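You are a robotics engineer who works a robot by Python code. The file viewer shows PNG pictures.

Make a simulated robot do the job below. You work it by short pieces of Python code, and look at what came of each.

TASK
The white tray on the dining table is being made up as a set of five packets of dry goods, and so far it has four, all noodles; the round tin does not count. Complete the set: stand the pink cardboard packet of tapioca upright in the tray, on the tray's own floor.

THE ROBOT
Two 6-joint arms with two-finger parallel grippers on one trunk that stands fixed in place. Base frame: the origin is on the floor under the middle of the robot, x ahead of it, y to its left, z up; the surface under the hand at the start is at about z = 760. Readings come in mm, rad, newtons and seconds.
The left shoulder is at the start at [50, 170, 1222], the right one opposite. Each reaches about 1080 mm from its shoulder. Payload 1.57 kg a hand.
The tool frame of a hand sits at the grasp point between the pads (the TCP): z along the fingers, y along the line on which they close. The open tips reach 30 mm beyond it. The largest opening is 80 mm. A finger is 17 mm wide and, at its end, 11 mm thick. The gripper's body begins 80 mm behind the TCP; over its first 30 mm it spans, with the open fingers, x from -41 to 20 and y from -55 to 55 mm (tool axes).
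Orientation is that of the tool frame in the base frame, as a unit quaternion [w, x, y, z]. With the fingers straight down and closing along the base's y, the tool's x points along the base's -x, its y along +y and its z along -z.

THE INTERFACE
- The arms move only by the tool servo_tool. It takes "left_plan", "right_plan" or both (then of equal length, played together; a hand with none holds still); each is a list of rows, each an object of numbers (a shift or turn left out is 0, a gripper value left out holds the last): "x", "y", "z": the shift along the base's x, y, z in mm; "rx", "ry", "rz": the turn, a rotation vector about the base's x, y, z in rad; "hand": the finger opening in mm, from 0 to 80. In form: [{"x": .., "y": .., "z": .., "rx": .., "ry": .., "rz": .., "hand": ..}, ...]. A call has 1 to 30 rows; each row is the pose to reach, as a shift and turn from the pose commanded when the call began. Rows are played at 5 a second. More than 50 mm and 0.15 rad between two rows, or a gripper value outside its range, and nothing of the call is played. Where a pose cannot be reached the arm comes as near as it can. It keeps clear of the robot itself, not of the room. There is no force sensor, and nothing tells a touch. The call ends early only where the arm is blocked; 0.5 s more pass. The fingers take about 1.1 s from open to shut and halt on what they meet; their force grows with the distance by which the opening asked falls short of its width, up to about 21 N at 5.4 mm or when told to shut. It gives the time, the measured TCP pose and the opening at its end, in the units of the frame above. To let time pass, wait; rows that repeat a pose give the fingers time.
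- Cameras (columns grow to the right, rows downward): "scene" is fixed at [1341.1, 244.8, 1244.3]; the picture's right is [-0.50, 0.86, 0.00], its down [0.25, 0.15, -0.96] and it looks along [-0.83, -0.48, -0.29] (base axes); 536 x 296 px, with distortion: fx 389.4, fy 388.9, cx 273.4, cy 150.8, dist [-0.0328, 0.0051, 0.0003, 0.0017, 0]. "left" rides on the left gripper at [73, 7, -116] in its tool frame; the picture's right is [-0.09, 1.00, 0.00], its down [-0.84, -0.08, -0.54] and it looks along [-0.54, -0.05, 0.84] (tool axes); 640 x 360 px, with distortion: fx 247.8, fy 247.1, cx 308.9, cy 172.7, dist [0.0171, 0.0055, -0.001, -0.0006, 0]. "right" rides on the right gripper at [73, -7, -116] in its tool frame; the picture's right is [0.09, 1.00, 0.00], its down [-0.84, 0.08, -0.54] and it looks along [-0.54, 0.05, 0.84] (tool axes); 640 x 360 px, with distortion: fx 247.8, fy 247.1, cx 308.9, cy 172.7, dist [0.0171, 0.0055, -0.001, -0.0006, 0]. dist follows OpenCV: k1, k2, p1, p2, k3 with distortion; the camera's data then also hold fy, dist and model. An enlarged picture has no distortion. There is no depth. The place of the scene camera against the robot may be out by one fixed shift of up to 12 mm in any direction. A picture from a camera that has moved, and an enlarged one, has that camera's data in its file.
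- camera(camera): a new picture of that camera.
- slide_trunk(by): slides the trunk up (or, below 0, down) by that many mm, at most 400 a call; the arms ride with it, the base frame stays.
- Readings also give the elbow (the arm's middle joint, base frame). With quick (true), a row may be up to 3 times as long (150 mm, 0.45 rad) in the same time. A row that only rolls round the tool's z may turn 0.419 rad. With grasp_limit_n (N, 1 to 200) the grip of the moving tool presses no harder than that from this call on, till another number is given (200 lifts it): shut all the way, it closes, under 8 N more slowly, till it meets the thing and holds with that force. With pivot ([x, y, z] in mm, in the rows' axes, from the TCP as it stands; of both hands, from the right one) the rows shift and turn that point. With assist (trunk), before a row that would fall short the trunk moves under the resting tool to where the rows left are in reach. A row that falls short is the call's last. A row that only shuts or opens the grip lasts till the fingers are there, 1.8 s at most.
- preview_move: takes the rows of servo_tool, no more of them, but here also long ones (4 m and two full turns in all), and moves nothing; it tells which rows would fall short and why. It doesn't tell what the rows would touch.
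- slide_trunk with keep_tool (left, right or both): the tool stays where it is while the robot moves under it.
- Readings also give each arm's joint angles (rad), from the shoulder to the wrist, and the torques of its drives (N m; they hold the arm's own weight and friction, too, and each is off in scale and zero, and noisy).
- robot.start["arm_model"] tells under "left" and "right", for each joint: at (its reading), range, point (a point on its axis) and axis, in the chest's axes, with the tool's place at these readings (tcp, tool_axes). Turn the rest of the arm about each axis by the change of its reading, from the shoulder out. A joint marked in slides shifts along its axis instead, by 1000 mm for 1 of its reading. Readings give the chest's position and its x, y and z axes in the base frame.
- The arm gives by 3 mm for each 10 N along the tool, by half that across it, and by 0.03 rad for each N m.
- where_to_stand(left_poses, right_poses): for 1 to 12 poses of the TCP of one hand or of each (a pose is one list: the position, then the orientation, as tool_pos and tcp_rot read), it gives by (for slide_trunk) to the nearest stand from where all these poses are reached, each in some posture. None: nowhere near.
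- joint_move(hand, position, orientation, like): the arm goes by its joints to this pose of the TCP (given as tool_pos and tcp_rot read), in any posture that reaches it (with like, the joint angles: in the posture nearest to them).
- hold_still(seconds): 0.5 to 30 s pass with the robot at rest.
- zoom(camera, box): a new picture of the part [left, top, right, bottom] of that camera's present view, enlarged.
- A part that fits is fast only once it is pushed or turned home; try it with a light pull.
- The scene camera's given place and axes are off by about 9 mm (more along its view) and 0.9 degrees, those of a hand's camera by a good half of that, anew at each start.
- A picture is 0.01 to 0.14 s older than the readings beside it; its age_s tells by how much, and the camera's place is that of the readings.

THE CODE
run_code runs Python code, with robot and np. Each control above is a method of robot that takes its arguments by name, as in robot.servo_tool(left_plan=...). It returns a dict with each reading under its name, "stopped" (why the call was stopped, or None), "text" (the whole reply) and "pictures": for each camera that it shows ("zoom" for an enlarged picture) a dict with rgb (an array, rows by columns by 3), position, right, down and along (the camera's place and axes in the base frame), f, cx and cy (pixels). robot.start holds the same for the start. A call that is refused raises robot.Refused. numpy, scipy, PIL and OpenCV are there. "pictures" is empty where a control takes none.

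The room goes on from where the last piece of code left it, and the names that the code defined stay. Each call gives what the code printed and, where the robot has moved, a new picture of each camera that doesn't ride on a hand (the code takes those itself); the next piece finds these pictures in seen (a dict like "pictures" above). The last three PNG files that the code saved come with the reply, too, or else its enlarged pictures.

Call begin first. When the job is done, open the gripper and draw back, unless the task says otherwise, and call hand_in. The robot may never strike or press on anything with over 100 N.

Request:
begin()

```text
The code runs in /workdir/runs/start0.
time_s: 0.0
left_tool_pos: [792.1, 170.4, 1000.5]
left_tcp_rot: [0.0, 0.0, 1.0, 0.0]
left_gripper_width: 80.0
left_joint angles: [0.0, 0.0, 0.162, 0.18, 0.0, -1.571, 0.0]
left_joint torques: [0.17, -0.01, -0.14, 0.15, 0.0, -0.05, -0.01]
left_elbow: [690.8, 169.3, 1220.1]
right_tool_pos: [499.3, -502.0, 999.5]
right_tcp_rot: [0.0, 0.0, 1.0, 0.001]
right_gripper_width: 80.1
right_joint angles: [0.637, 0.0, 0.079, 0.079, 0.0, -1.569, -0.637]
right_joint torques: [-0.05, 0.07, -0.23, 0.04, -0.04, 0.01, -0.03]
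right_elbow: [419.2, -443.7, 1221.3]
trunk travel left (down, up): [-727.0, 243.0]
chest position: [0.1, -0.6, 1220.5]
chest axes: [[1.0, 0.0, -0.0006], [0.0, 1.0, 0.0005], [0.0006, -0.0005, 1.0]]
at 0 s; pictures: scene
```

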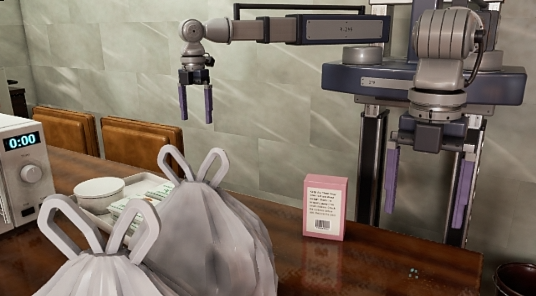

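```python
import numpy as np, cv2, json
from PIL import Image
print(robot.start.keys())
print(robot.start["arm_model"])
def save(p,name,scale=1):
    im=Image.fromarray(p['rgb'])
    if scale!=1: im=im.resize((int(im.width*scale),int(im.height*scale)),Image.LANCZOS)
    im.save(name)
s=robot.camera(camera='scene')['pictures']['scene']; save(s,'s.png',2.5)
l=robot.camera(camera='left')['pictures']['left']; save(l,'l.png',2)
r=robot.camera(camera='right')['pictures']['right']; save(r,'r.png',2)
for p in (s,l,r): print({k:v for k,v in p.items() if k!='rgb'})
```

```text
dict_keys(['stopped', 'text', 'time_s', 'left_tool_pos', 'left_tcp_rot', 'left_gripper_width', 'left_joint angles', 'left_joint torques', 'left_elbow', 'right_tool_pos', 'right_tcp_rot', 'right_gripper_width', 'right_joint angles', 'right_joint torques', 'right_elbow', 'trunk travel left (down, up)', 'chest position', 'chest axes', 'pictures', 'arm_model'])
{'left': {'at': [0.0, 0.0, 0.16214, 0.18029, 0.0, -1.5708, 0.0], 'range': [[-1.8675, 1.8675], [0.0, 0.0], [0.0, 0.24435], [0.0, 0.24435], [-2.86234, 2.86234], [-2.00713, 2.00713], [-3.00197, 3.00197]], 'point': [[49.4, 170.5, -109.4], [49.3, 170.6, 0.6], [491.5, 170.6, 0.9], [691.9, 170.6, 1.0], [691.9, 170.6, 1.0], [791.9, 170.6, 1.0], [791.9, 170.5, -64.0]], 'axis': [[-0.0006, 0.0005, 1.0], [0.0, 0.0, 0.0], [1.0, 0.0, 0.0006], [1.0, 0.0, 0.0006], [-1.0, 0.0, -0.0006], [0.0, -1.0, 0.0004], [-0.0005, 0.0004, 1.0]], 'slides': [False, False, True, True, False, False, False], 'tcp': [792.0, 170.5, -219.0], 'tool_axes': [[-1.0, 0.0, -0.0005], [0.0, 1.0, -0.0004], [0.0005, -0.0004, -1.0]]}, 'right': {'at': [0.6367, 0.0, 0.07854, 0.07854, -0.00052, -1.56992, -0.63652], 'range': [[-1.8675, 1.8675], [0.0, 0.0], [0.0, 0.24435], [0.0, 0.24435], [-2.86234, 2.86234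], [-2.00713, 2.00713], [-3.00197, 3.00197]], 'point': [[49.4, -169.5, -109.2], [49.3, -169.4, 0.8], [337.6, -382.6, 1.0], [416.9, -441.2, 1.1], [416.9, -441.2, 1.1], [497.3, -500.7, 1.2], [497.3, -500.8, -63.8]], 'axis': [[0.0006, -0.0005, -1.0], [0.0, 0.0, 0.0], [0.804, -0.5946, 0.0007], [0.804, -0.5946, 0.0007], [0.804, -0.5946, 0.0007], [-0.5946, -0.804, 0.0006], [0.0009, -0.0015, -1.0]], 'slides': [False, False, True, True, False, False, False], 'tcp': [497.5, -501.0, -218.8], 'tool_axes': [[-1.0, 0.0003, -0.0009], [0.0003, 1.0, -0.0014], [0.0009, -0.0015, -1.0]]}}
{'position': array([1341.1,  244.8, 1244.3]), 'right': array([-0.5029,  0.8644,  0.    ]), 'down': array([ 0.2524,  0.1468, -0.9564]), 'along': array([-0.8267, -0.481 , -0.292 ]), 'f': 389.4, 'cx': 273.4, 'cy': 150.8, 'fy': 388.9, 'dist': array([-0.0328,  0.0051,  0.0003,  0.0017,  0.    ]), 'model': 'radial', 'age_s': 0.048}
{'position': array([ 720.3,  175.5, 1116.9]), 'right': array([9.210e-02, 9.958e-01, 5.000e-04]), 'down': array([ 0.8372, -0.0778,  0.5413]), 'along': array([ 0.539 , -0.0494, -0.8409]), 'f': 247.8, 'cx': 308.9, 'cy': 172.7, 'fy': 247.1, 'dist': array([ 0.0171,  0.0055, -0.001 , -0.0006,  0.    ]), 'model': 'radial', 'age_s': 0.024}
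{'position': array([ 424.5, -506.7, 1117.3]), 'right': array([-9.150e-02,  9.958e-01, -6.000e-04]), 'down': array([0.8369, 0.0772, 0.5418]), 'along': array([ 0.5396,  0.049 , -0.8405]), 'f': 247.8, 'cx': 308.9, 'cy': 172.7, 'fy': 247.1, 'dist': array([ 0.0171,  0.0055, -0.001 , -0.0006,  0.    ]), 'model': 'radial', 'age_s': 0.033}
at 0 s; pictures: s.png, l.png, r.png
```

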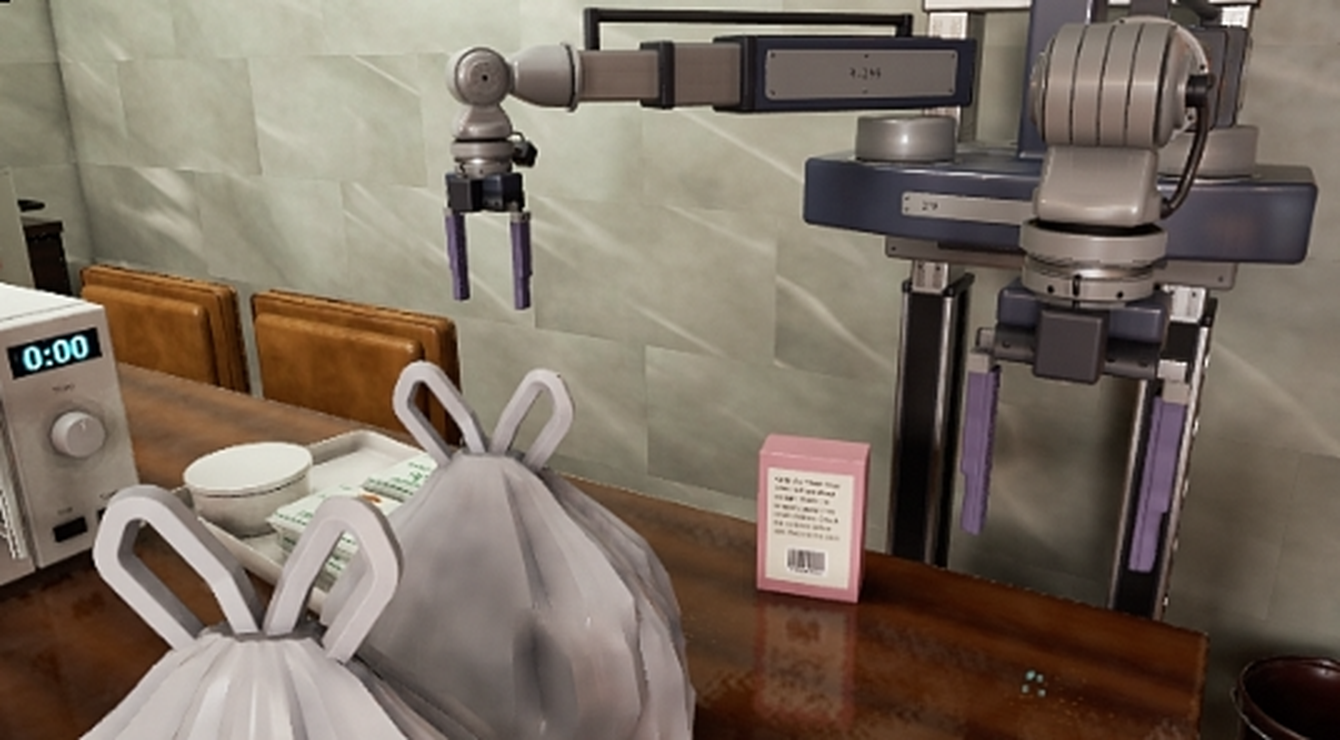

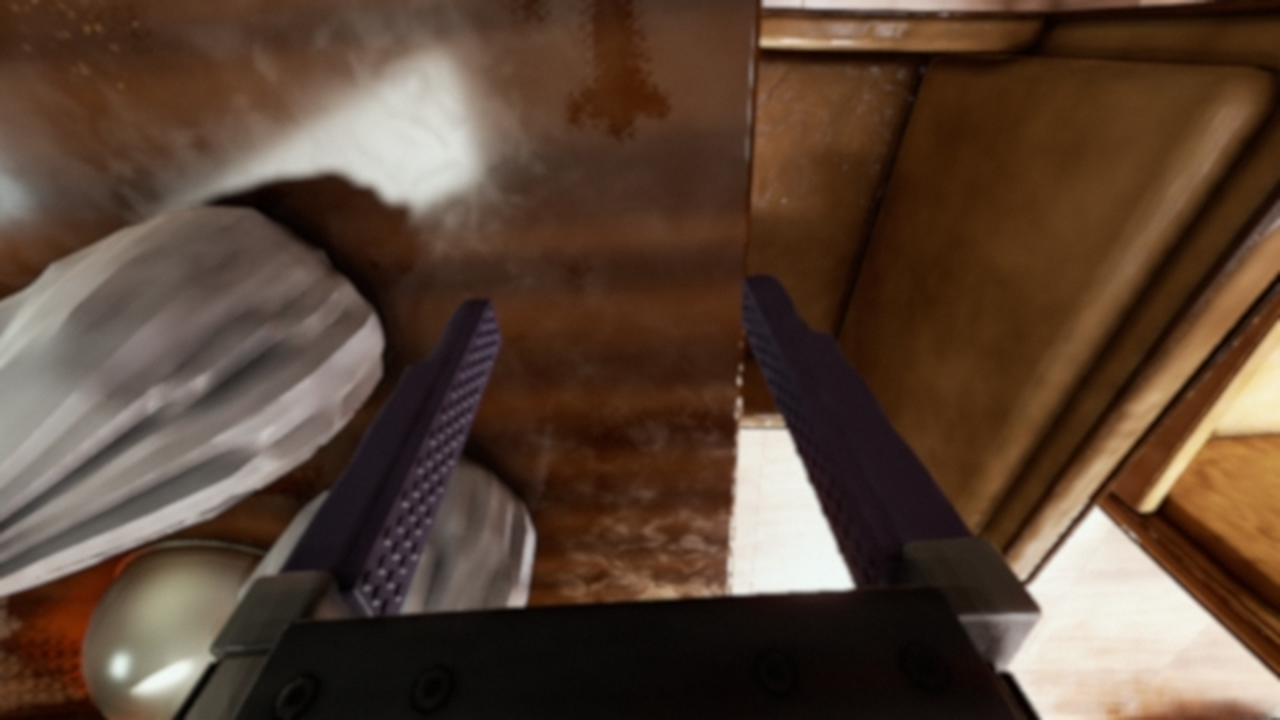

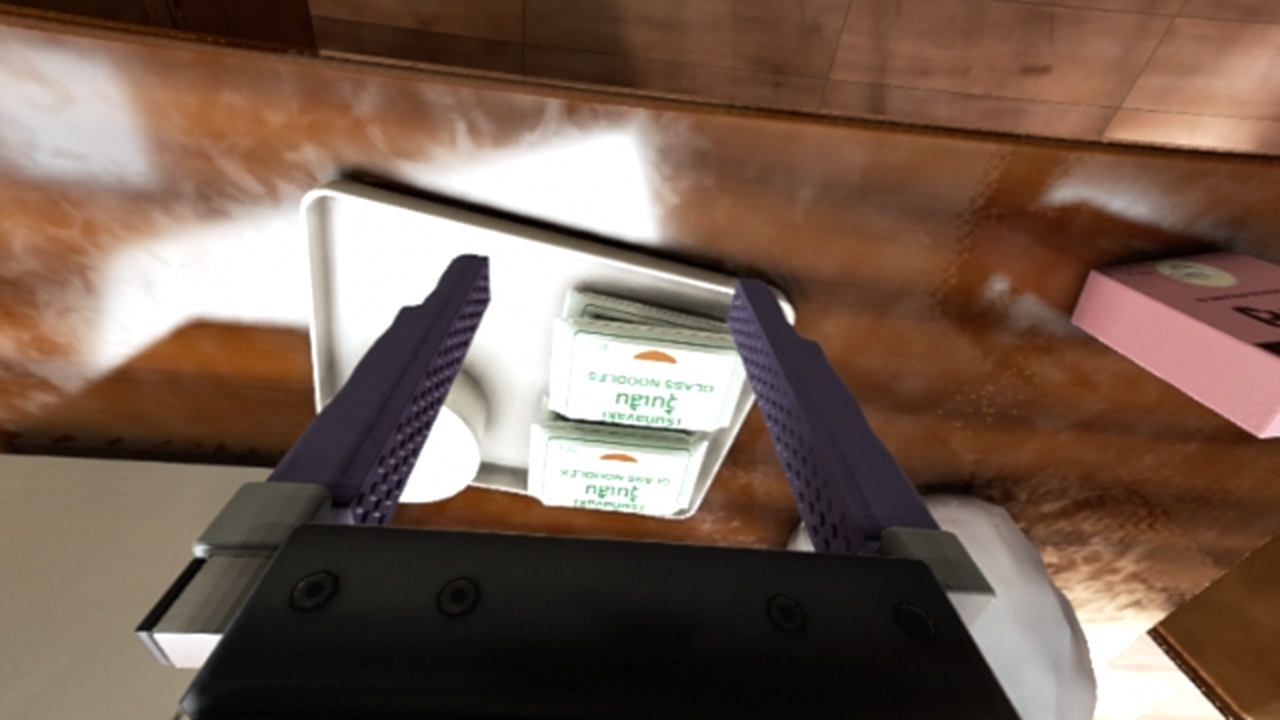

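```python
def ray(p,u,v):
    K=np.array([[p['f'],0,p['cx']],[0,p.get('fy',p['f']),p['cy']],[0,0,1]])
    d=p.get('dist',None)
    d=np.zeros(5) if d is None else np.array(d,float)
    x,y=cv2.undistortPoints(np.array([[[u,v]]],float),K,d)[0,0]
    w=np.array(p['right'])*x+np.array(p['down'])*y+np.array(p['along'])
    return np.array(p['position'],float),w/np.linalg.norm(w)
def onz(p,u,v,z):
    o,w=ray(p,u,v); return o+w*(z-o[2])/w[2]
def proj(p,P):
    P=np.atleast_2d(P).astype(float)-np.array(p['position'])
    c=np.stack([P@np.array(p['right']),P@np.array(p['down']),P@np.array(p['along'])],1)
    K=np.array([[p['f'],0,p['cx']],[0,p.get('fy',p['f']),p['cy']],[0,0,1]])
    d=p.get('dist',None)
    d=np.zeros(5) if d is None else np.array(d,float)
    return cv2.projectPoints(c,np.zeros(3),np.zeros(3),K,d)[0][:,0]
def tri(obs):
    A=np.zeros((3,3));b=np.zeros(3);rs=[]
    for p,u,v in obs:
        o,w=ray(p,u,v);M=np.eye(3)-np.outer(w,w);A+=M;b+=M@o;rs.append((o,M))
    X=np.linalg.solve(A,b)
    return X,[round(float(np.linalg.norm(M@(X-o))),1) for o,M in rs]
np.set_printoptions(precision=1,suppress=True)
for uv in [(758,590),(858,602)]: print('box bottom',onz(s,uv[0]/2.5,uv[1]/2.5,760))
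for uv in [(302,195),(340,180),(780,285),(795,315),(690,518),(530,495),(320,410)]: print('tray',onz(r,uv[0]/2,uv[1]/2,780))
for uv in [(0,20),(640,100),(1280,150)]: print('edge',onz(r,uv[0]/2,uv[1]/2,760))
for uv in [(755,20),(730,590)]: print('edge L',onz(l,uv[0]/2,uv[1]/2,760))
z1=robot.zoom(camera='scene',box=[280,160,370,250])['pictures']['zoom']; save(z1,'z1.png')
z2=robot.zoom(camera='scene',box=[50,150,200,260])['pictures']['zoom']; save(z2,'z2.png')
print(z1['rgb'].shape,z2['rgb'].shape)
```

```text
box bottom [ 559.5 -124.5  760. ]
box bottom [531.9 -30.3 760. ]
tray [ 540.8 -709.   780. ]
tray [ 528.1 -681.8  780. ]
tray [ 576.2 -371.   780. ]
tray [ 600.4 -352.4  780. ]
tray [ 848.  -392.4  780. ]
tray [ 827.7 -558.4  780. ]
tray [ 732.6 -741.   780. ]
edge [ 462.5 -864.3  760. ]
edge [ 464.  -488.8  760. ]
edge [461.4 -64.9 760. ]
edge L [726.1 257.5 760. ]
edge L [1325.2  260.6  760. ]
(294, 536, 3) (294, 536, 3)
at 0 s; pictures: z1.png, z2.png
```

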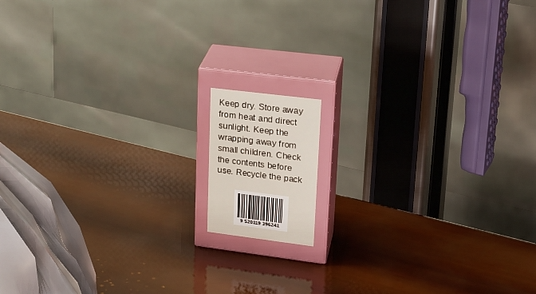

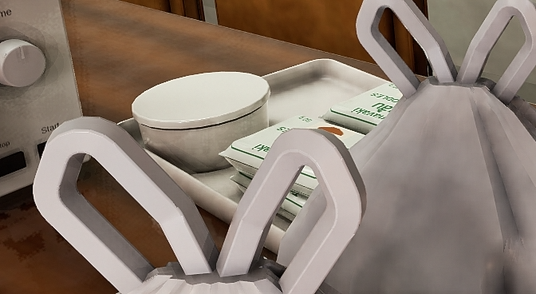

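```python
def st(o):
    print('stopped',o['stopped'])
    for k in ('left_tool_pos','left_tcp_rot','left_gripper_width','right_tool_pos','right_tcp_rot','right_gripper_width','right_joint angles','left_joint angles','chest position'):
        print(k,o[k])
o=robot.slide_trunk(by=140); st(o)
l2=robot.camera(camera='left')['pictures']['left']; save(l2,'l.png',2)
r2=robot.camera(camera='right')['pictures']['right']; save(r2,'r.png',2)
```

```text
stopped None
left_tool_pos [793.5, 169.6, 1140.2]
left_tcp_rot [0.0, 0.0, 1.0, 0.001]
left_gripper_width 80.0
right_tool_pos [499.6, -502.4, 1140.3]
right_tcp_rot [0.0, 0.0, 1.0, 0.001]
right_gripper_width 80.1
right_joint angles [0.637, 0.0, 0.079, 0.079, 0.0, -1.571, -0.635]
left_joint angles [0.0, 0.0, 0.162, 0.18, 0.0, -1.571, 0.0]
chest position [0.9, 0.1, 1361.1]
at 2 s; pictures: scene, l.png, r.png
```

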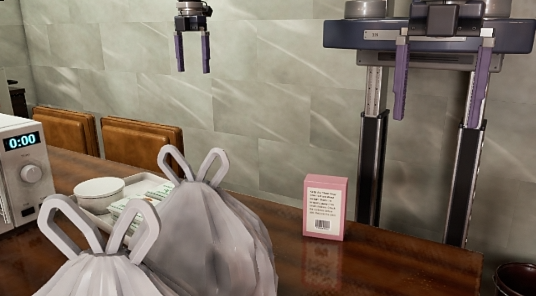

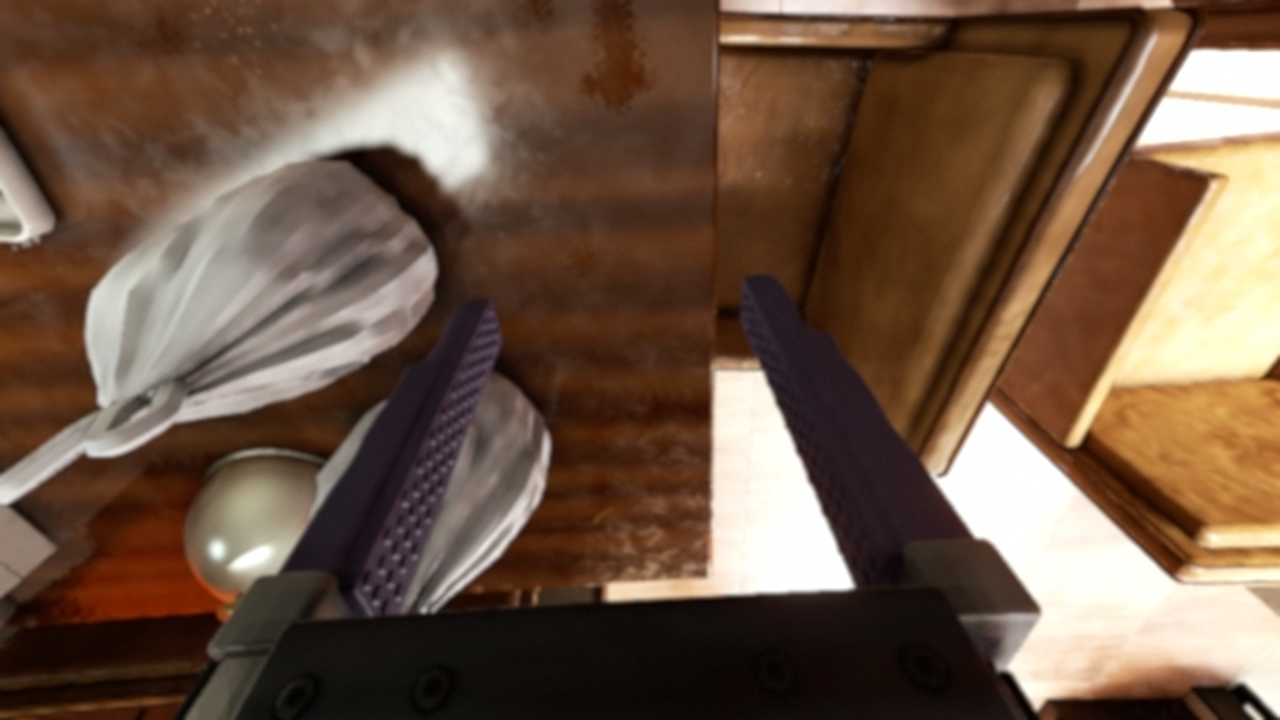

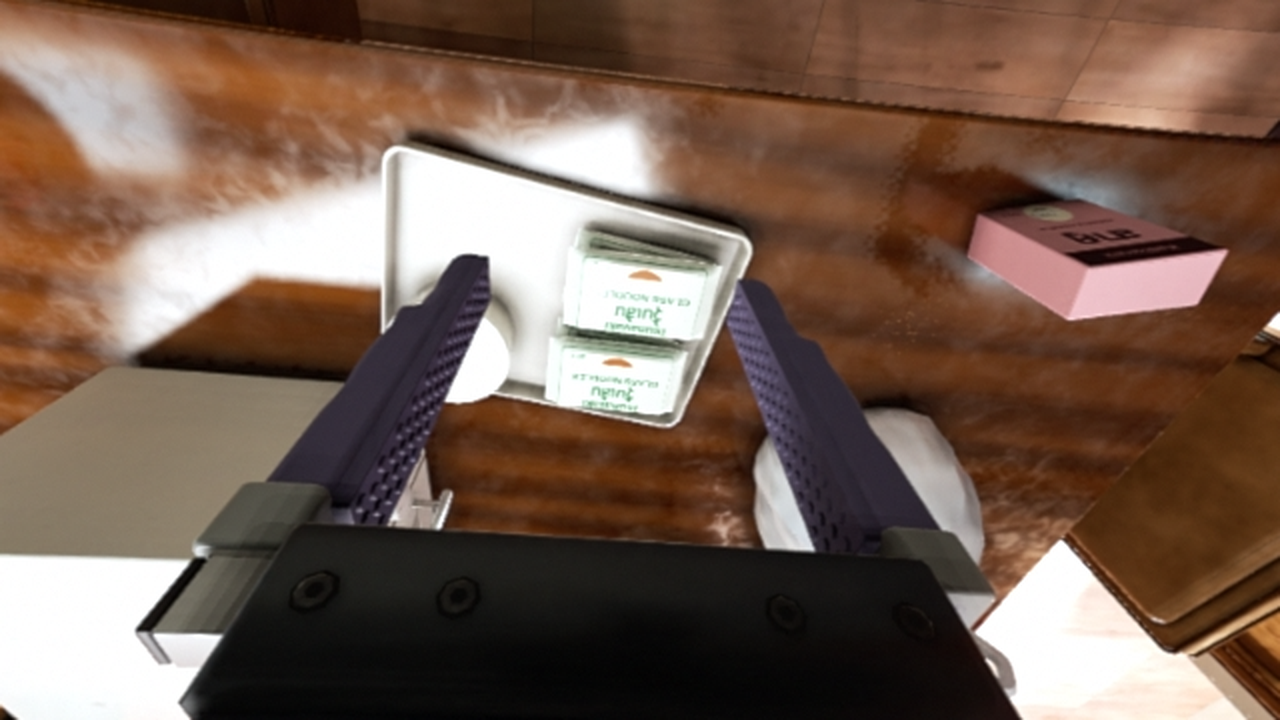

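```python
zb=robot.zoom(camera='right',box=[470,85,630,175])['pictures']['zoom']; save(zb,'z1.png',2)
zt=robot.zoom(camera='right',box=[150,55,440,220])['pictures']['zoom']; save(zt,'z2.png',2)
print({k:v for k,v in zb.items() if k!='rgb'})
```

```text
{'position': array([ 426.4, -508.2, 1256.8]), 'right': array([-0.1,  1. , -0. ]), 'down': array([0.8, 0.1, 0.5]), 'along': array([ 0.5,  0.1, -0.8]), 'f': 992.6, 'cx': -619.4, 'cy': 348.0, 'age_s': 0.051}
at 2 s; pictures: z1.png, z2.png
```

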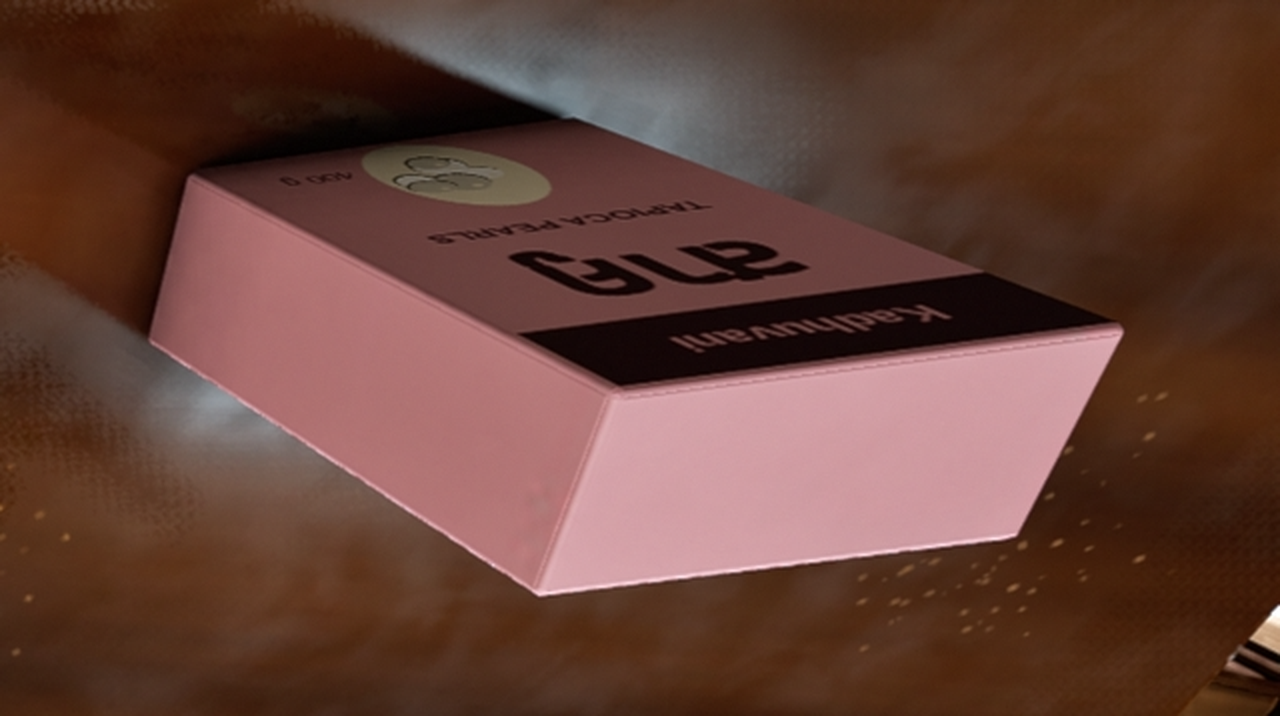

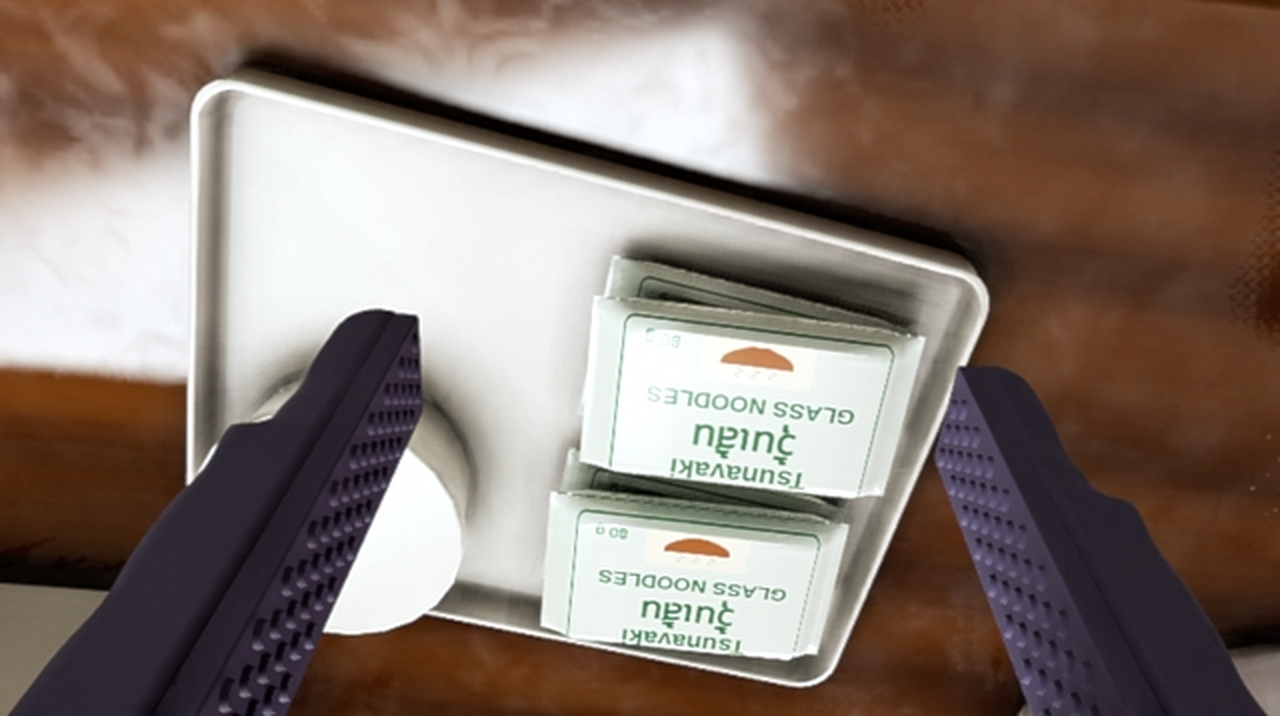

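```python
for n,uv in dict(b_nr=(190,174),b_nl=(573,119),b_fr=(150,342)).items(): print(n,onz(zb,uv[0]/2,uv[1]/2,760))
for H in (900,910,915,920):
  print(H,[ (n,onz(zb,uv[0]/2,uv[1]/2,H)) for n,uv in dict(t_nr=(617,390),t_nl=(1122,326),t_fr=(539,596),t_fl=(1018,538)).items()])
# triangulate with scene
for n,a,b in [('t_nr',(617,390),(211,44)),('t_nl',(1122,326),(343,57)),('t_fr',(539,596),(199,67)),('t_fl',(1018,538),(335,81)),('b_fr',(150,342),(195,246))]:
    print(n,tri([(zb,a[0]/2,a[1]/2),(z1,*b)]))
print('tray')
for uv in [(195,100),(230,80),(970,265),(990,300),(830,680),(800,688),(430,612),(188,480)]: print(uv,onz(zt,uv[0]/2,uv[1]/2,785))
print('floor')
for uv in [(235,120),(230,370),(612,258),(570,450),(420,395),(470,470)]: print(uv,onz(zt,uv[0]/2,uv[1]/2,765))
print(tri([(r,308/2,195/2),(r2,386/2,152/2)]),tri([(r,690/2,516/2),(r2,673/2,425/2)]))
```

```text
b_nr [ 553.7 -131.2  760. ]
b_nl [531.3 -42.4 760. ]
b_fr [ 598.4 -119.9  760. ]
900 [('t_nr', array([ 551.1, -134.3,  900. ])), ('t_nl', array([529.7, -46.2, 900. ])), ('t_fr', array([ 596.4, -122.9,  900. ])), ('t_fl', array([574.5, -33.7, 900. ]))]
910 [('t_nr', array([ 547.6, -144.8,  910. ])), ('t_nl', array([526.8, -59.2, 910. ])), ('t_fr', array([ 591.6, -133.7,  910. ])), ('t_fl', array([570.3, -47. , 910. ]))]
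915 [('t_nr', array([ 545.9, -150. ,  915. ])), ('t_nl', array([525.3, -65.7, 915. ])), ('t_fr', array([ 589.2, -139.1,  915. ])), ('t_fl', array([568.2, -53.7, 915. ]))]
920 [('t_nr', array([ 544.1, -155.3,  920. ])), ('t_nl', array([523.9, -72.1, 920. ])), ('t_fr', array([ 586.9, -144.5,  920. ])), ('t_fl', array([566.2, -60.3, 920. ]))]
t_nr (array([ 543.3, -134.4,  912.2]), [10.4, 10.4])
t_nl (array([523.1, -40.4, 910.2]), [13.1, 13.1])
t_fr (array([ 587.7, -122.9,  911.6]), [10.4, 10.4])
t_fl (array([567.6, -29.7, 910.3]), [12.2, 12.2])
b_fr (array([ 590. , -120.8,  772.8]), [9.0, 9.0])
tray
(195, 100) [ 544.9 -708.7  785. ]
(230, 80) [ 535.5 -693.   785. ]
(970, 265) [ 585.2 -369.6  785. ]
(990, 300) [ 600.9 -356.5  785. ]
(830, 680) [ 837.9 -393.4  785. ]
(800, 688) [ 845.6 -409.9  785. ]
(430, 612) [ 809.1 -622.1  785. ]
(188, 480) [ 734.4 -741.8  785. ]
floor
(235, 120) [ 556.8 -701.   765. ]
(230, 370) [ 679.9 -720.3  765. ]
(612, 258) [ 604.2 -532.6  765. ]
(570, 450) [ 710.2 -549.4  765. ]
(420, 395) [ 685.1 -626.2  765. ]
(470, 470) [ 727.3 -601.8  765. ]
(array([ 548.4, -718.4,  757.1]), [0.2, 0.2]) (array([ 843.3, -396.3,  782. ]), [2.8, 2.8])
at 2 s; pictures: none, as the robot has not moved
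```

```python
from scipy.spatial.transform import Rotation as Rot
last=o
def Rq(q): return Rot.from_quat([q[1],q[2],q[3],q[0]])
R0=Rq([0,0,1,0])
def Ryaw(deg): return Rot.from_euler('z',deg,degrees=True)*R0
def plan(pos,R=None,hand=None,step=25,astep=0.1,side='right',ease=True):
    p0=np.array(last[side+'_tool_pos']);Rc=Rq(last[side+'_tcp_rot'])
    d=np.array(pos,float)-p0
    rv=np.zeros(3) if R is None else (R*Rc.inv()).as_rotvec()
    k=1.5 if ease else 1
    n=int(max(2,np.ceil(k*np.linalg.norm(d)/step),np.ceil(k*np.linalg.norm(rv)/astep)))
    assert n<=30,n
    rows=[]
    for i in range(1,n+1):
        t=i/n
        if ease: t=3*t*t-2*t**3
        row=dict(x=float(d[0]*t),y=float(d[1]*t),z=float(d[2]*t),rx=float(rv[0]*t),ry=float(rv[1]*t),rz=float(rv[2]*t))
        if hand is not None: row['hand']=hand
        rows.append(row)
    return rows
def go(pos,R=None,hand=None,side='right',**kw):
    global last
    last=robot.servo_tool(**{side+'_plan':plan(pos,R,hand,side=side,**kw)})
    st(last); return last
def cam(c,name=None,sc=2):
    p=robot.camera(camera=c)['pictures'][c]
    if name: save(p,name,sc)
    return p
def zoom(c,box,name=None,sc=2):
    p=robot.zoom(camera=c,box=box)['pictures']['zoom']
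    if name: save(p,name,sc)
    return p
print(robot.preview_move(right_plan=[dict(z=-20),dict(z=-50),dict(z=-100),dict(z=-200)])['text'])
rows=plan([564,-81,1140],Ryaw(-76),step=30)
print(robot.preview_move(right_plan=rows)['text'])
print('bag',onz(l2,437/2,265/2,800),onz(l2,437/2,265/2,860), tri([(l,385/2,340/2),(l2,437/2,265/2)]))
print('handle',tri([(l2,5/2,490/2),(s,165,147)]),tri([(l2,110/2,445/2),(s,220,151)]))
```

```text
right hand would fall short: row 1, 2, 3, 4 (row 1: the arm can't take that pose from this posture; short by 20.0 mm and 0.0 rad; the last pose is in reach with the trunk moved by -200.0 mm; with assist the robot looks for a place from which the rows are in reach)
every row is in reach
bag [901.8 -19.7 800. ] [878.    6.2 860. ] (array([904.8, -21.1, 794.5]), [1.3, 1.3])
handle (array([ 916.4, -196.7, 1062. ]), [9.4, 9.4]) (array([ 885.4, -112.2, 1063.4]), [6.2, 6.2])
at 2 s; pictures: scene
```

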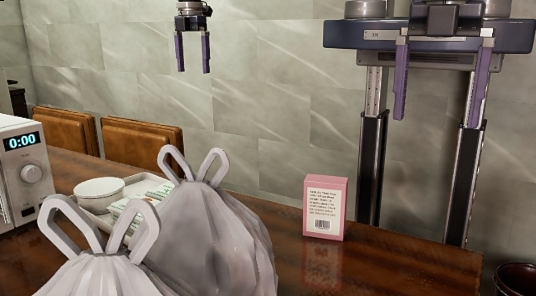

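```python
go([564,-81,last['right_tool_pos'][2]],Ryaw(-76),step=30)
r3=cam('right','r.png')
```

```text
stopped None
left_tool_pos [794.0, 170.0, 1141.3]
left_tcp_rot [0.0, 0.0, 1.0, 0.0]
left_gripper_width 80.0
right_tool_pos [563.8, -79.7, 1141.2]
right_tcp_rot [-0.002, 0.614, 0.789, -0.002]
right_gripper_width 80.1
right_joint angles [-0.175, 0.0, 0.061, 0.061, -0.002, -1.574, 1.497]
left_joint angles [0.0, 0.0, 0.162, 0.18, 0.0, -1.571, 0.0]
chest position [0.4, -0.1, 1360.6]
at 7 s; pictures: scene, r.png
```

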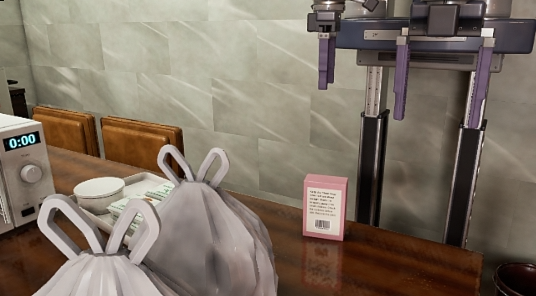

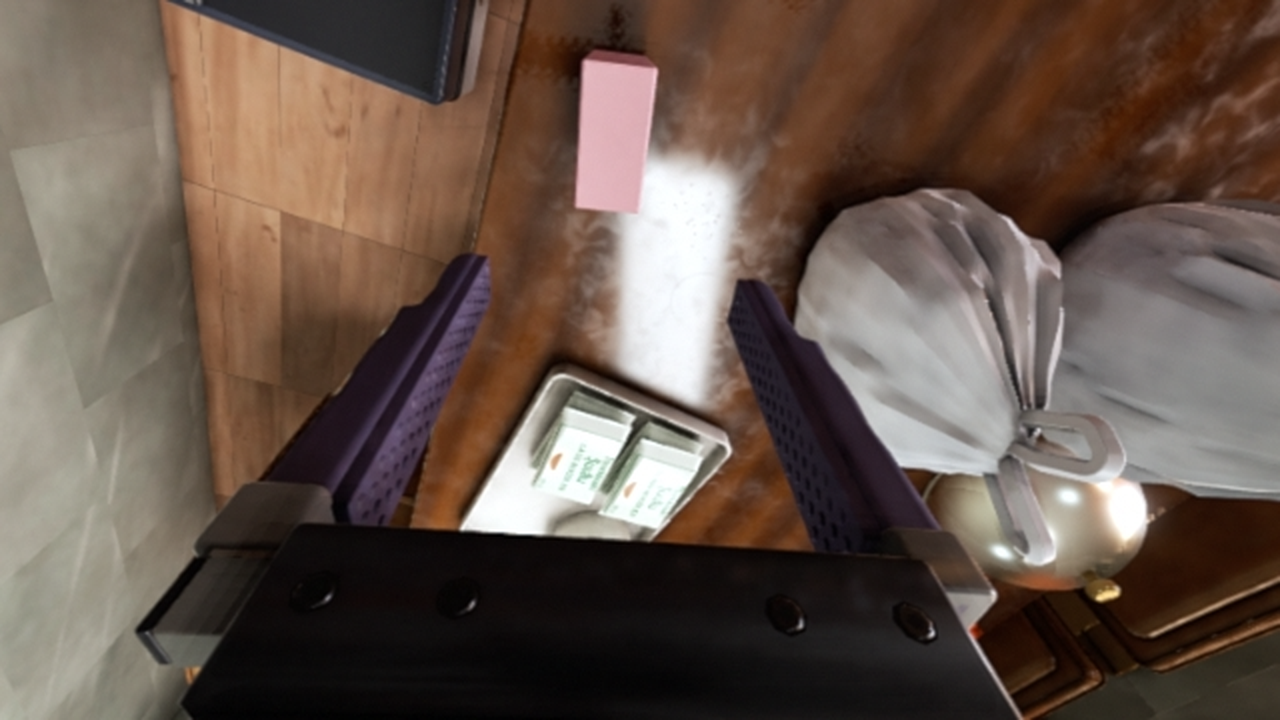

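```python
zb3=zoom('right',[228,15,388,115],'z1.png')
last=robot.slide_trunk(by=-150); st(last)
r4=cam('right','r.png')
zb4=zoom('right',[198,35,418,195],'z2.png')
```

```text
stopped None
left_tool_pos [792.8, 170.5, 991.0]
left_tcp_rot [0.0, 0.0, 1.0, 0.0]
left_gripper_width 80.0
right_tool_pos [563.1, -81.0, 990.1]
right_tcp_rot [-0.002, 0.614, 0.789, -0.002]
right_gripper_width 80.1
right_joint angles [-0.173, 0.0, 0.059, 0.059, -0.002, -1.574, 1.496]
left_joint angles [0.0, 0.0, 0.162, 0.18, 0.0, -1.571, 0.0]
chest position [1.9, 0.3, 1211.5]
at 9 s; pictures: scene, z1.png, r.png, z2.png
```

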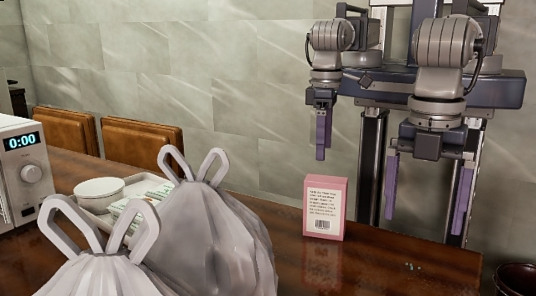

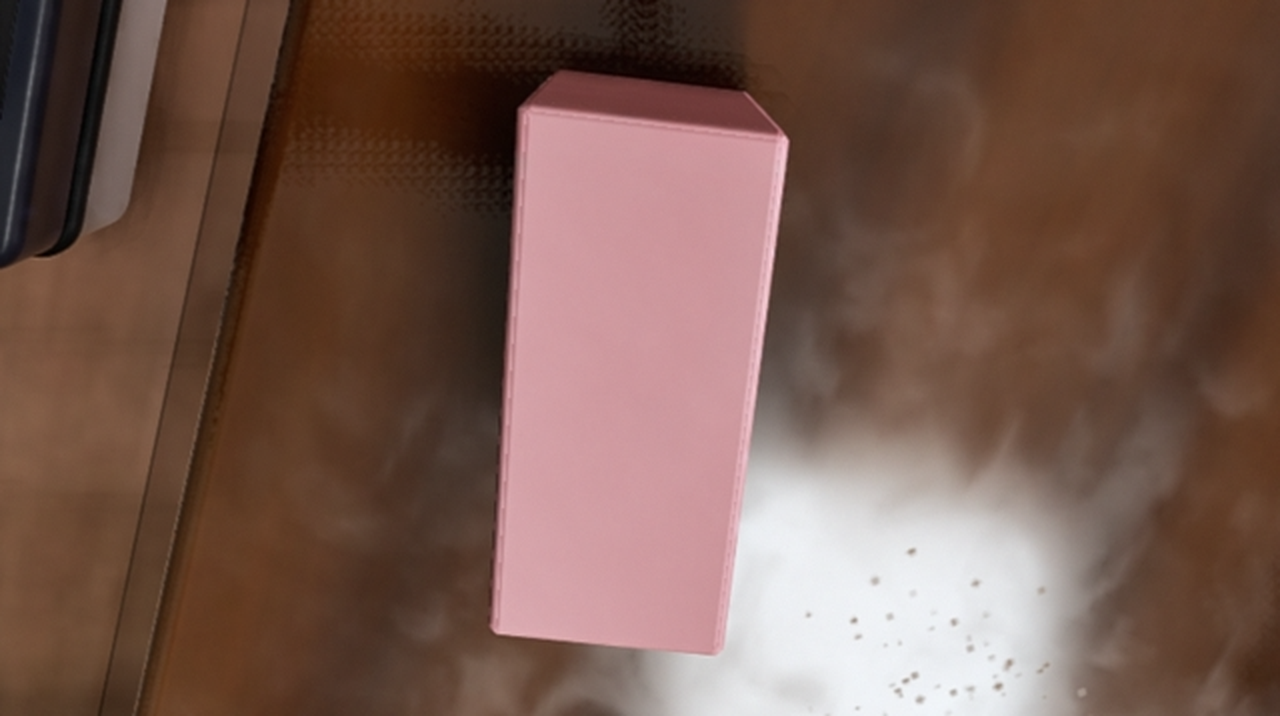

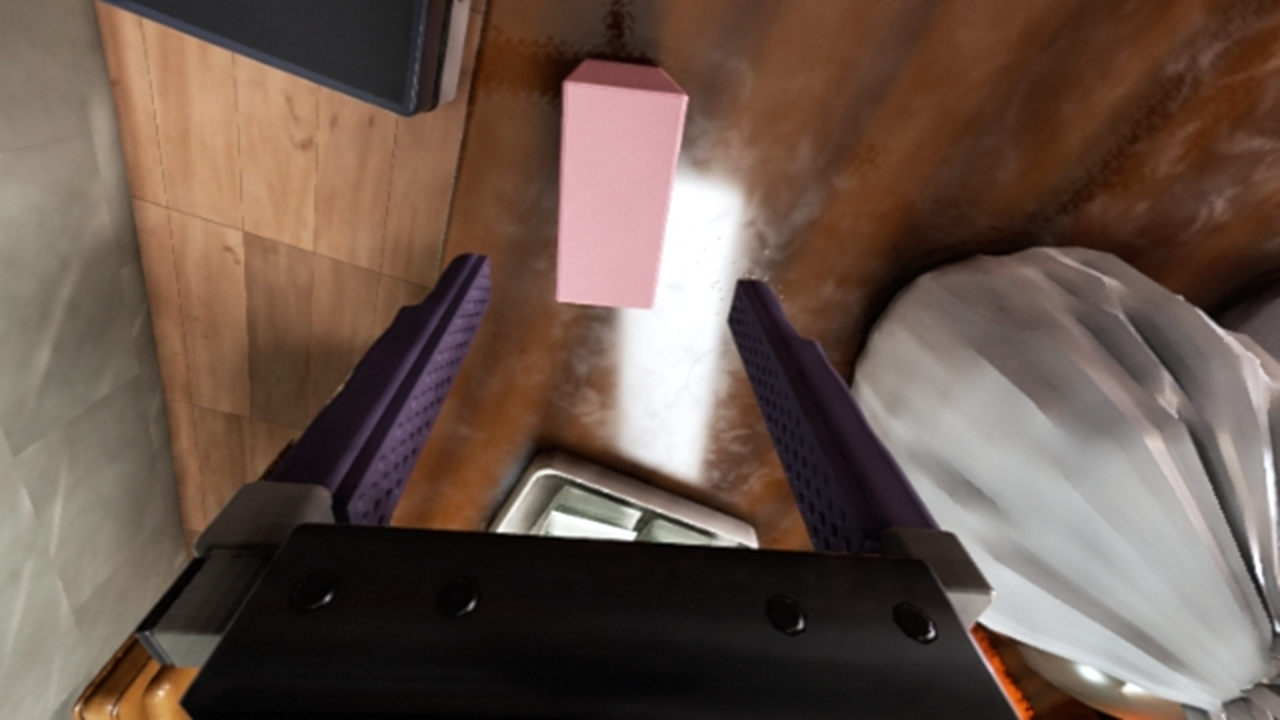

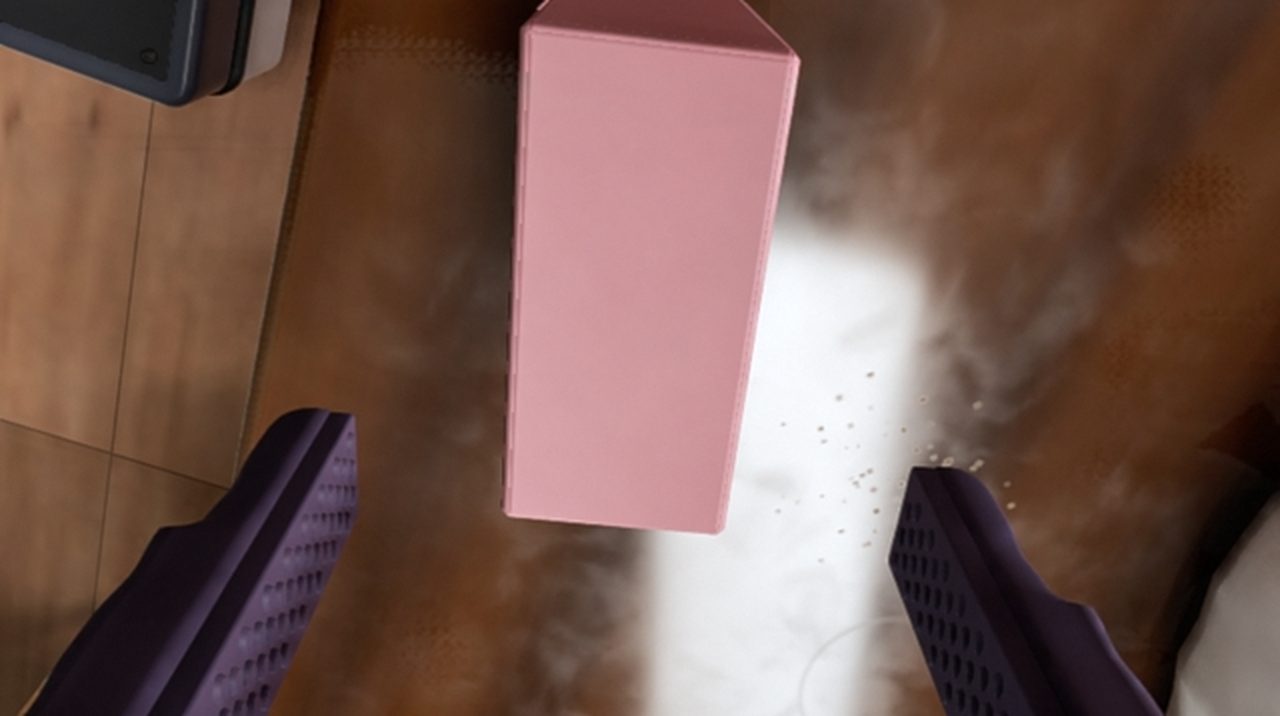

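```python
C={'nl':[(1122,326),(518,106),(522,22)],'fl':[(1018,538),(789,136),(800,56)],'nr':[(617,390),(491,633),(503,516)],'fr':[(539,596),(722,656),(724,535)]}
for n,(a,b,c) in C.items():
    print(n,tri([(zb,a[0]/2,a[1]/2),(zb3,b[0]/2,b[1]/2),(zb4,c[0]/2,c[1]/2)]),tri([(zb3,b[0]/2,b[1]/2),(zb4,c[0]/2,c[1]/2)]))
for H in (895,900,905):
    P=np.array([onz(zb4,c[2][0]/2,c[2][1]/2,H) for c in C.values()])
    print(H,P,P.mean(0),np.linalg.norm(P[0]-P[1]),np.linalg.norm(P[0]-P[2]),np.degrees(np.arctan2(*( (P[0]+P[1]-P[2]-P[3])[[1,0]]))))
print('bottom nl',tri([(zb,573/2,119/2),(zb3,558/2,70/2),(r4,587/2,58/2)]))
R=Rq(last['right_tcp_rot']);p0=np.array(last['right_tool_pos'])
for y in (-40,40):
    for x in (8.5,-8.5):
        print(x,y,proj(zb4,p0+R.apply([x,y,30]))*2)
```

```text
nl (array([525.4, -36.1, 893.5]), [6.4, 3.8, 2.8]) (array([520.1, -38.8, 855.9]), [0.4, 0.4])
fl (array([571.5, -24.6, 893.4]), [5.6, 3.3, 2.4]) (array([567.5, -23.4, 904.4]), [0.4, 0.4])
nr (array([ 547.6, -127.4,  893.8]), [5.6, 3.3, 2.4]) (array([ 544.9, -128.3,  890.1]), [0.6, 0.6])
fr (array([ 593.8, -116.1,  893.2]), [5.4, 3.3, 2.2]) (array([ 591.4, -115.9,  891.8]), [0.9, 0.9])
895 [[ 523.1  -34.6  895. ]
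 [ 569.   -23.6  895. ]
 [ 545.3 -125.5  895. ]
 [ 591.3 -113.9  895. ]] [557.2 -74.4 895. ] 47.23353270425421 93.65662737299257 103.81575031422564
900 [[ 523.4  -34.   900. ]
 [ 568.3  -23.3  900. ]
 [ 545.2 -122.8  900. ]
 [ 590.1 -111.4  900. ]] [556.7 -72.9 900. ] 46.113192744476 91.43517036699181 103.81575031422564
905 [[ 523.8  -33.4  905. ]
 [ 567.5  -23.   905. ]
 [ 545.  -120.1  905. ]
 [ 588.8 -109.   905. ]] [556.3 -71.4 905. ] 44.9928527846977 89.21371336099104 103.81575031422565
bottom nl (array([526. , -35.6, 754.6]), [6.7, 4.3, 2.6])
8.5 -40 [[374.  427.4]]
-8.5 -40 [[378.2 533.5]]
8.5 40 [[934.1 476. ]]
-8.5 40 [[907.9 577. ]]
at 9 s; pictures: none, as the robot has not moved
```

```python
from scipy.optimize import least_squares
def corr(p,c):
    B=np.stack([p['right'],p['down'],p['along']],1)
    B2=B@Rot.from_rotvec(c[:3]).as_matrix()
    q=dict(p);q['position']=np.array(p['position'])+B@c[3:6];q['right'],q['down'],q['along']=B2.T
    return q
def boxpts(b):
    x,y,a,W,T,H,z0=b
    u=np.array([np.cos(a),np.sin(a),0]);v=np.array([-np.sin(a),np.cos(a),0])
    D={}
    for n,su in (('n',-1),('f',1)):
        for m,sv in (('l',1),('r',-1)):
            for k,h in (('b',0),('t',H)):
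                D[k+n+m]=np.array([x,y,z0+h])+su*u*T/2+sv*v*W/2
    return D
OBS=[(zb,'tnl',1122,326),(zb,'tfl',1018,538),(zb,'tnr',617,390),(zb,'tfr',539,596),(zb,'bnr',190,174),(zb,'bnl',573,119),(zb,'bfr',150,342),
(zb3,'tnl',518,106),(zb3,'tfl',789,136),(zb3,'tnr',491,633),(zb3,'tfr',722,656),(zb3,'bnl',558,70),(zb3,'bfl',745,91),
(zb4,'tnl',522,22),(zb4,'tfl',800,56),(zb4,'tnr',503,516),(zb4,'tfr',724,535),(r4,'bnl',587,58),(r4,'bfl',660,67)]
FT=[((8.5,-40),(355,415)),((-8.5,-40),(357,515)),((8.5,40),(912,467)),((-8.5,40),(890,560))]
p04=p0.copy();R04=R
def res(v):
    c=v[:6];D=boxpts(v[6:13]);e=[]
    for p,n,a,b in OBS:
        q=corr(p,c);dist=np.linalg.norm(D[n]-q['position'])
        e+=list((proj(q,D[n])[0]-np.array([a,b])/2+0.25)/p['f']*dist/1.0)
    q=corr(zb4,c)
    for (x,y),uv in FT:
        P=p04+R04.apply([x,y,30]);e+=list((proj(q,P)[0]-np.array(uv)/2+0.25)/q['f']*163/0.7)
    e+=list(c[:3]/0.008)+list(c[3:]/3.5)+[(v[12]-760)/4]
    return np.array(e)
f=least_squares(res,np.r_[np.zeros(6),560,-78,0.24,92,47,138,760],x_scale=np.r_[[.01]*3,[1]*5,.01,1,1,1,1])
cc=f.x[:6];bx=f.x[6:]
print(np.degrees(cc[:3]).round(2),cc[3:],bx,np.degrees(bx[2]));print(f.fun)
```

```text
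[ 0.2  0.7 -0.3] [ 1.1  2.6 -0.5] [560.3 -73.6   0.3  92.8  46.2 137.4 762.2] 14.428595108402922
[ 0.8  0.2 -0.9 -0.6  0.1  1.   0.2 -0.2 -0.1 -0.3  0.2 -0.1 -0.4 -0.3
  1.1 -0.8 -0.4 -0.7  0.7 -0.6 -0.  -0.6 -0.5  0.4  1.   0.8  0.2 -0.3
 -0.2 -0.7  0.2  0.5 -0.4  0.6 -1.7  0.7  0.6  0.7 -0.1 -0.8  0.3  0.7
  0.1 -0.5 -0.7  1.2  0.4  1.5 -0.7  0.3  0.7 -0.1  0.6]
at 9 s; pictures: none, as the robot has not moved
```

```python
go([600,-480,last['right_tool_pos'][2]],Ryaw(-99),step=30)
r5=cam('right','r.png')
```

```text
stopped None
left_tool_pos [793.0, 170.1, 990.9]
left_tcp_rot [0.0, 0.0, 1.0, 0.001]
left_gripper_width 80.0
right_tool_pos [599.2, -480.8, 990.6]
right_tcp_rot [0.0, 0.76, 0.65, 0.001]
right_gripper_width 80.1
right_joint angles [0.513, 0.0, 0.115, 0.115, 0.002, -1.571, 1.215]
left_joint angles [0.0, 0.0, 0.162, 0.18, 0.0, -1.571, 0.0]
chest position [0.7, -0.3, 1211.0]
at 14 s; pictures: scene, r.png
```

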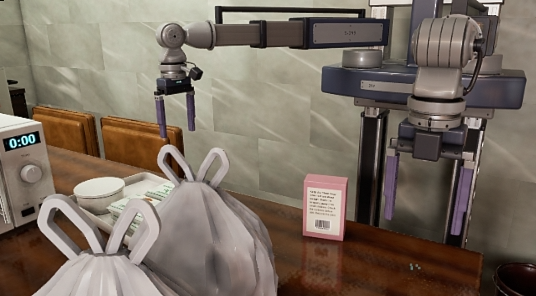

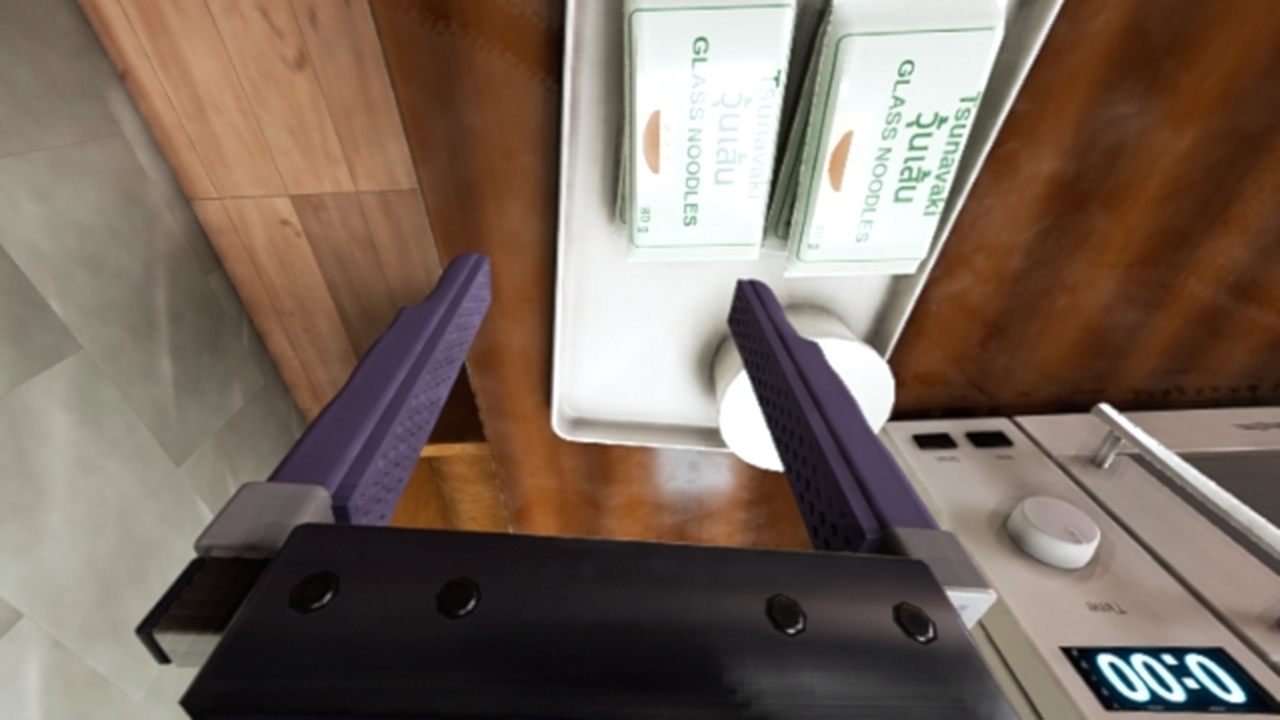

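```python
z5=zoom('right',[230,90,470,250],'z1.png')
go([612,-625,last['right_tool_pos'][2]],Ryaw(-99),step=30)
r6=cam('right','r.png')
```

```text
stopped None
left_tool_pos [793.4, 169.8, 990.9]
left_tcp_rot [0.0, 0.0, 1.0, 0.001]
left_gripper_width 80.0
right_tool_pos [613.4, -623.7, 990.8]
right_tcp_rot [0.0, 0.76, 0.65, 0.001]
right_gripper_width 80.1
right_joint angles [0.679, 0.0, 0.161, 0.161, 0.002, -1.571, 1.049]
left_joint angles [0.0, 0.0, 0.162, 0.18, 0.0, -1.571, 0.0]
chest position [0.7, -0.6, 1211.0]
at 16 s; pictures: scene, z1.png, r.png
```

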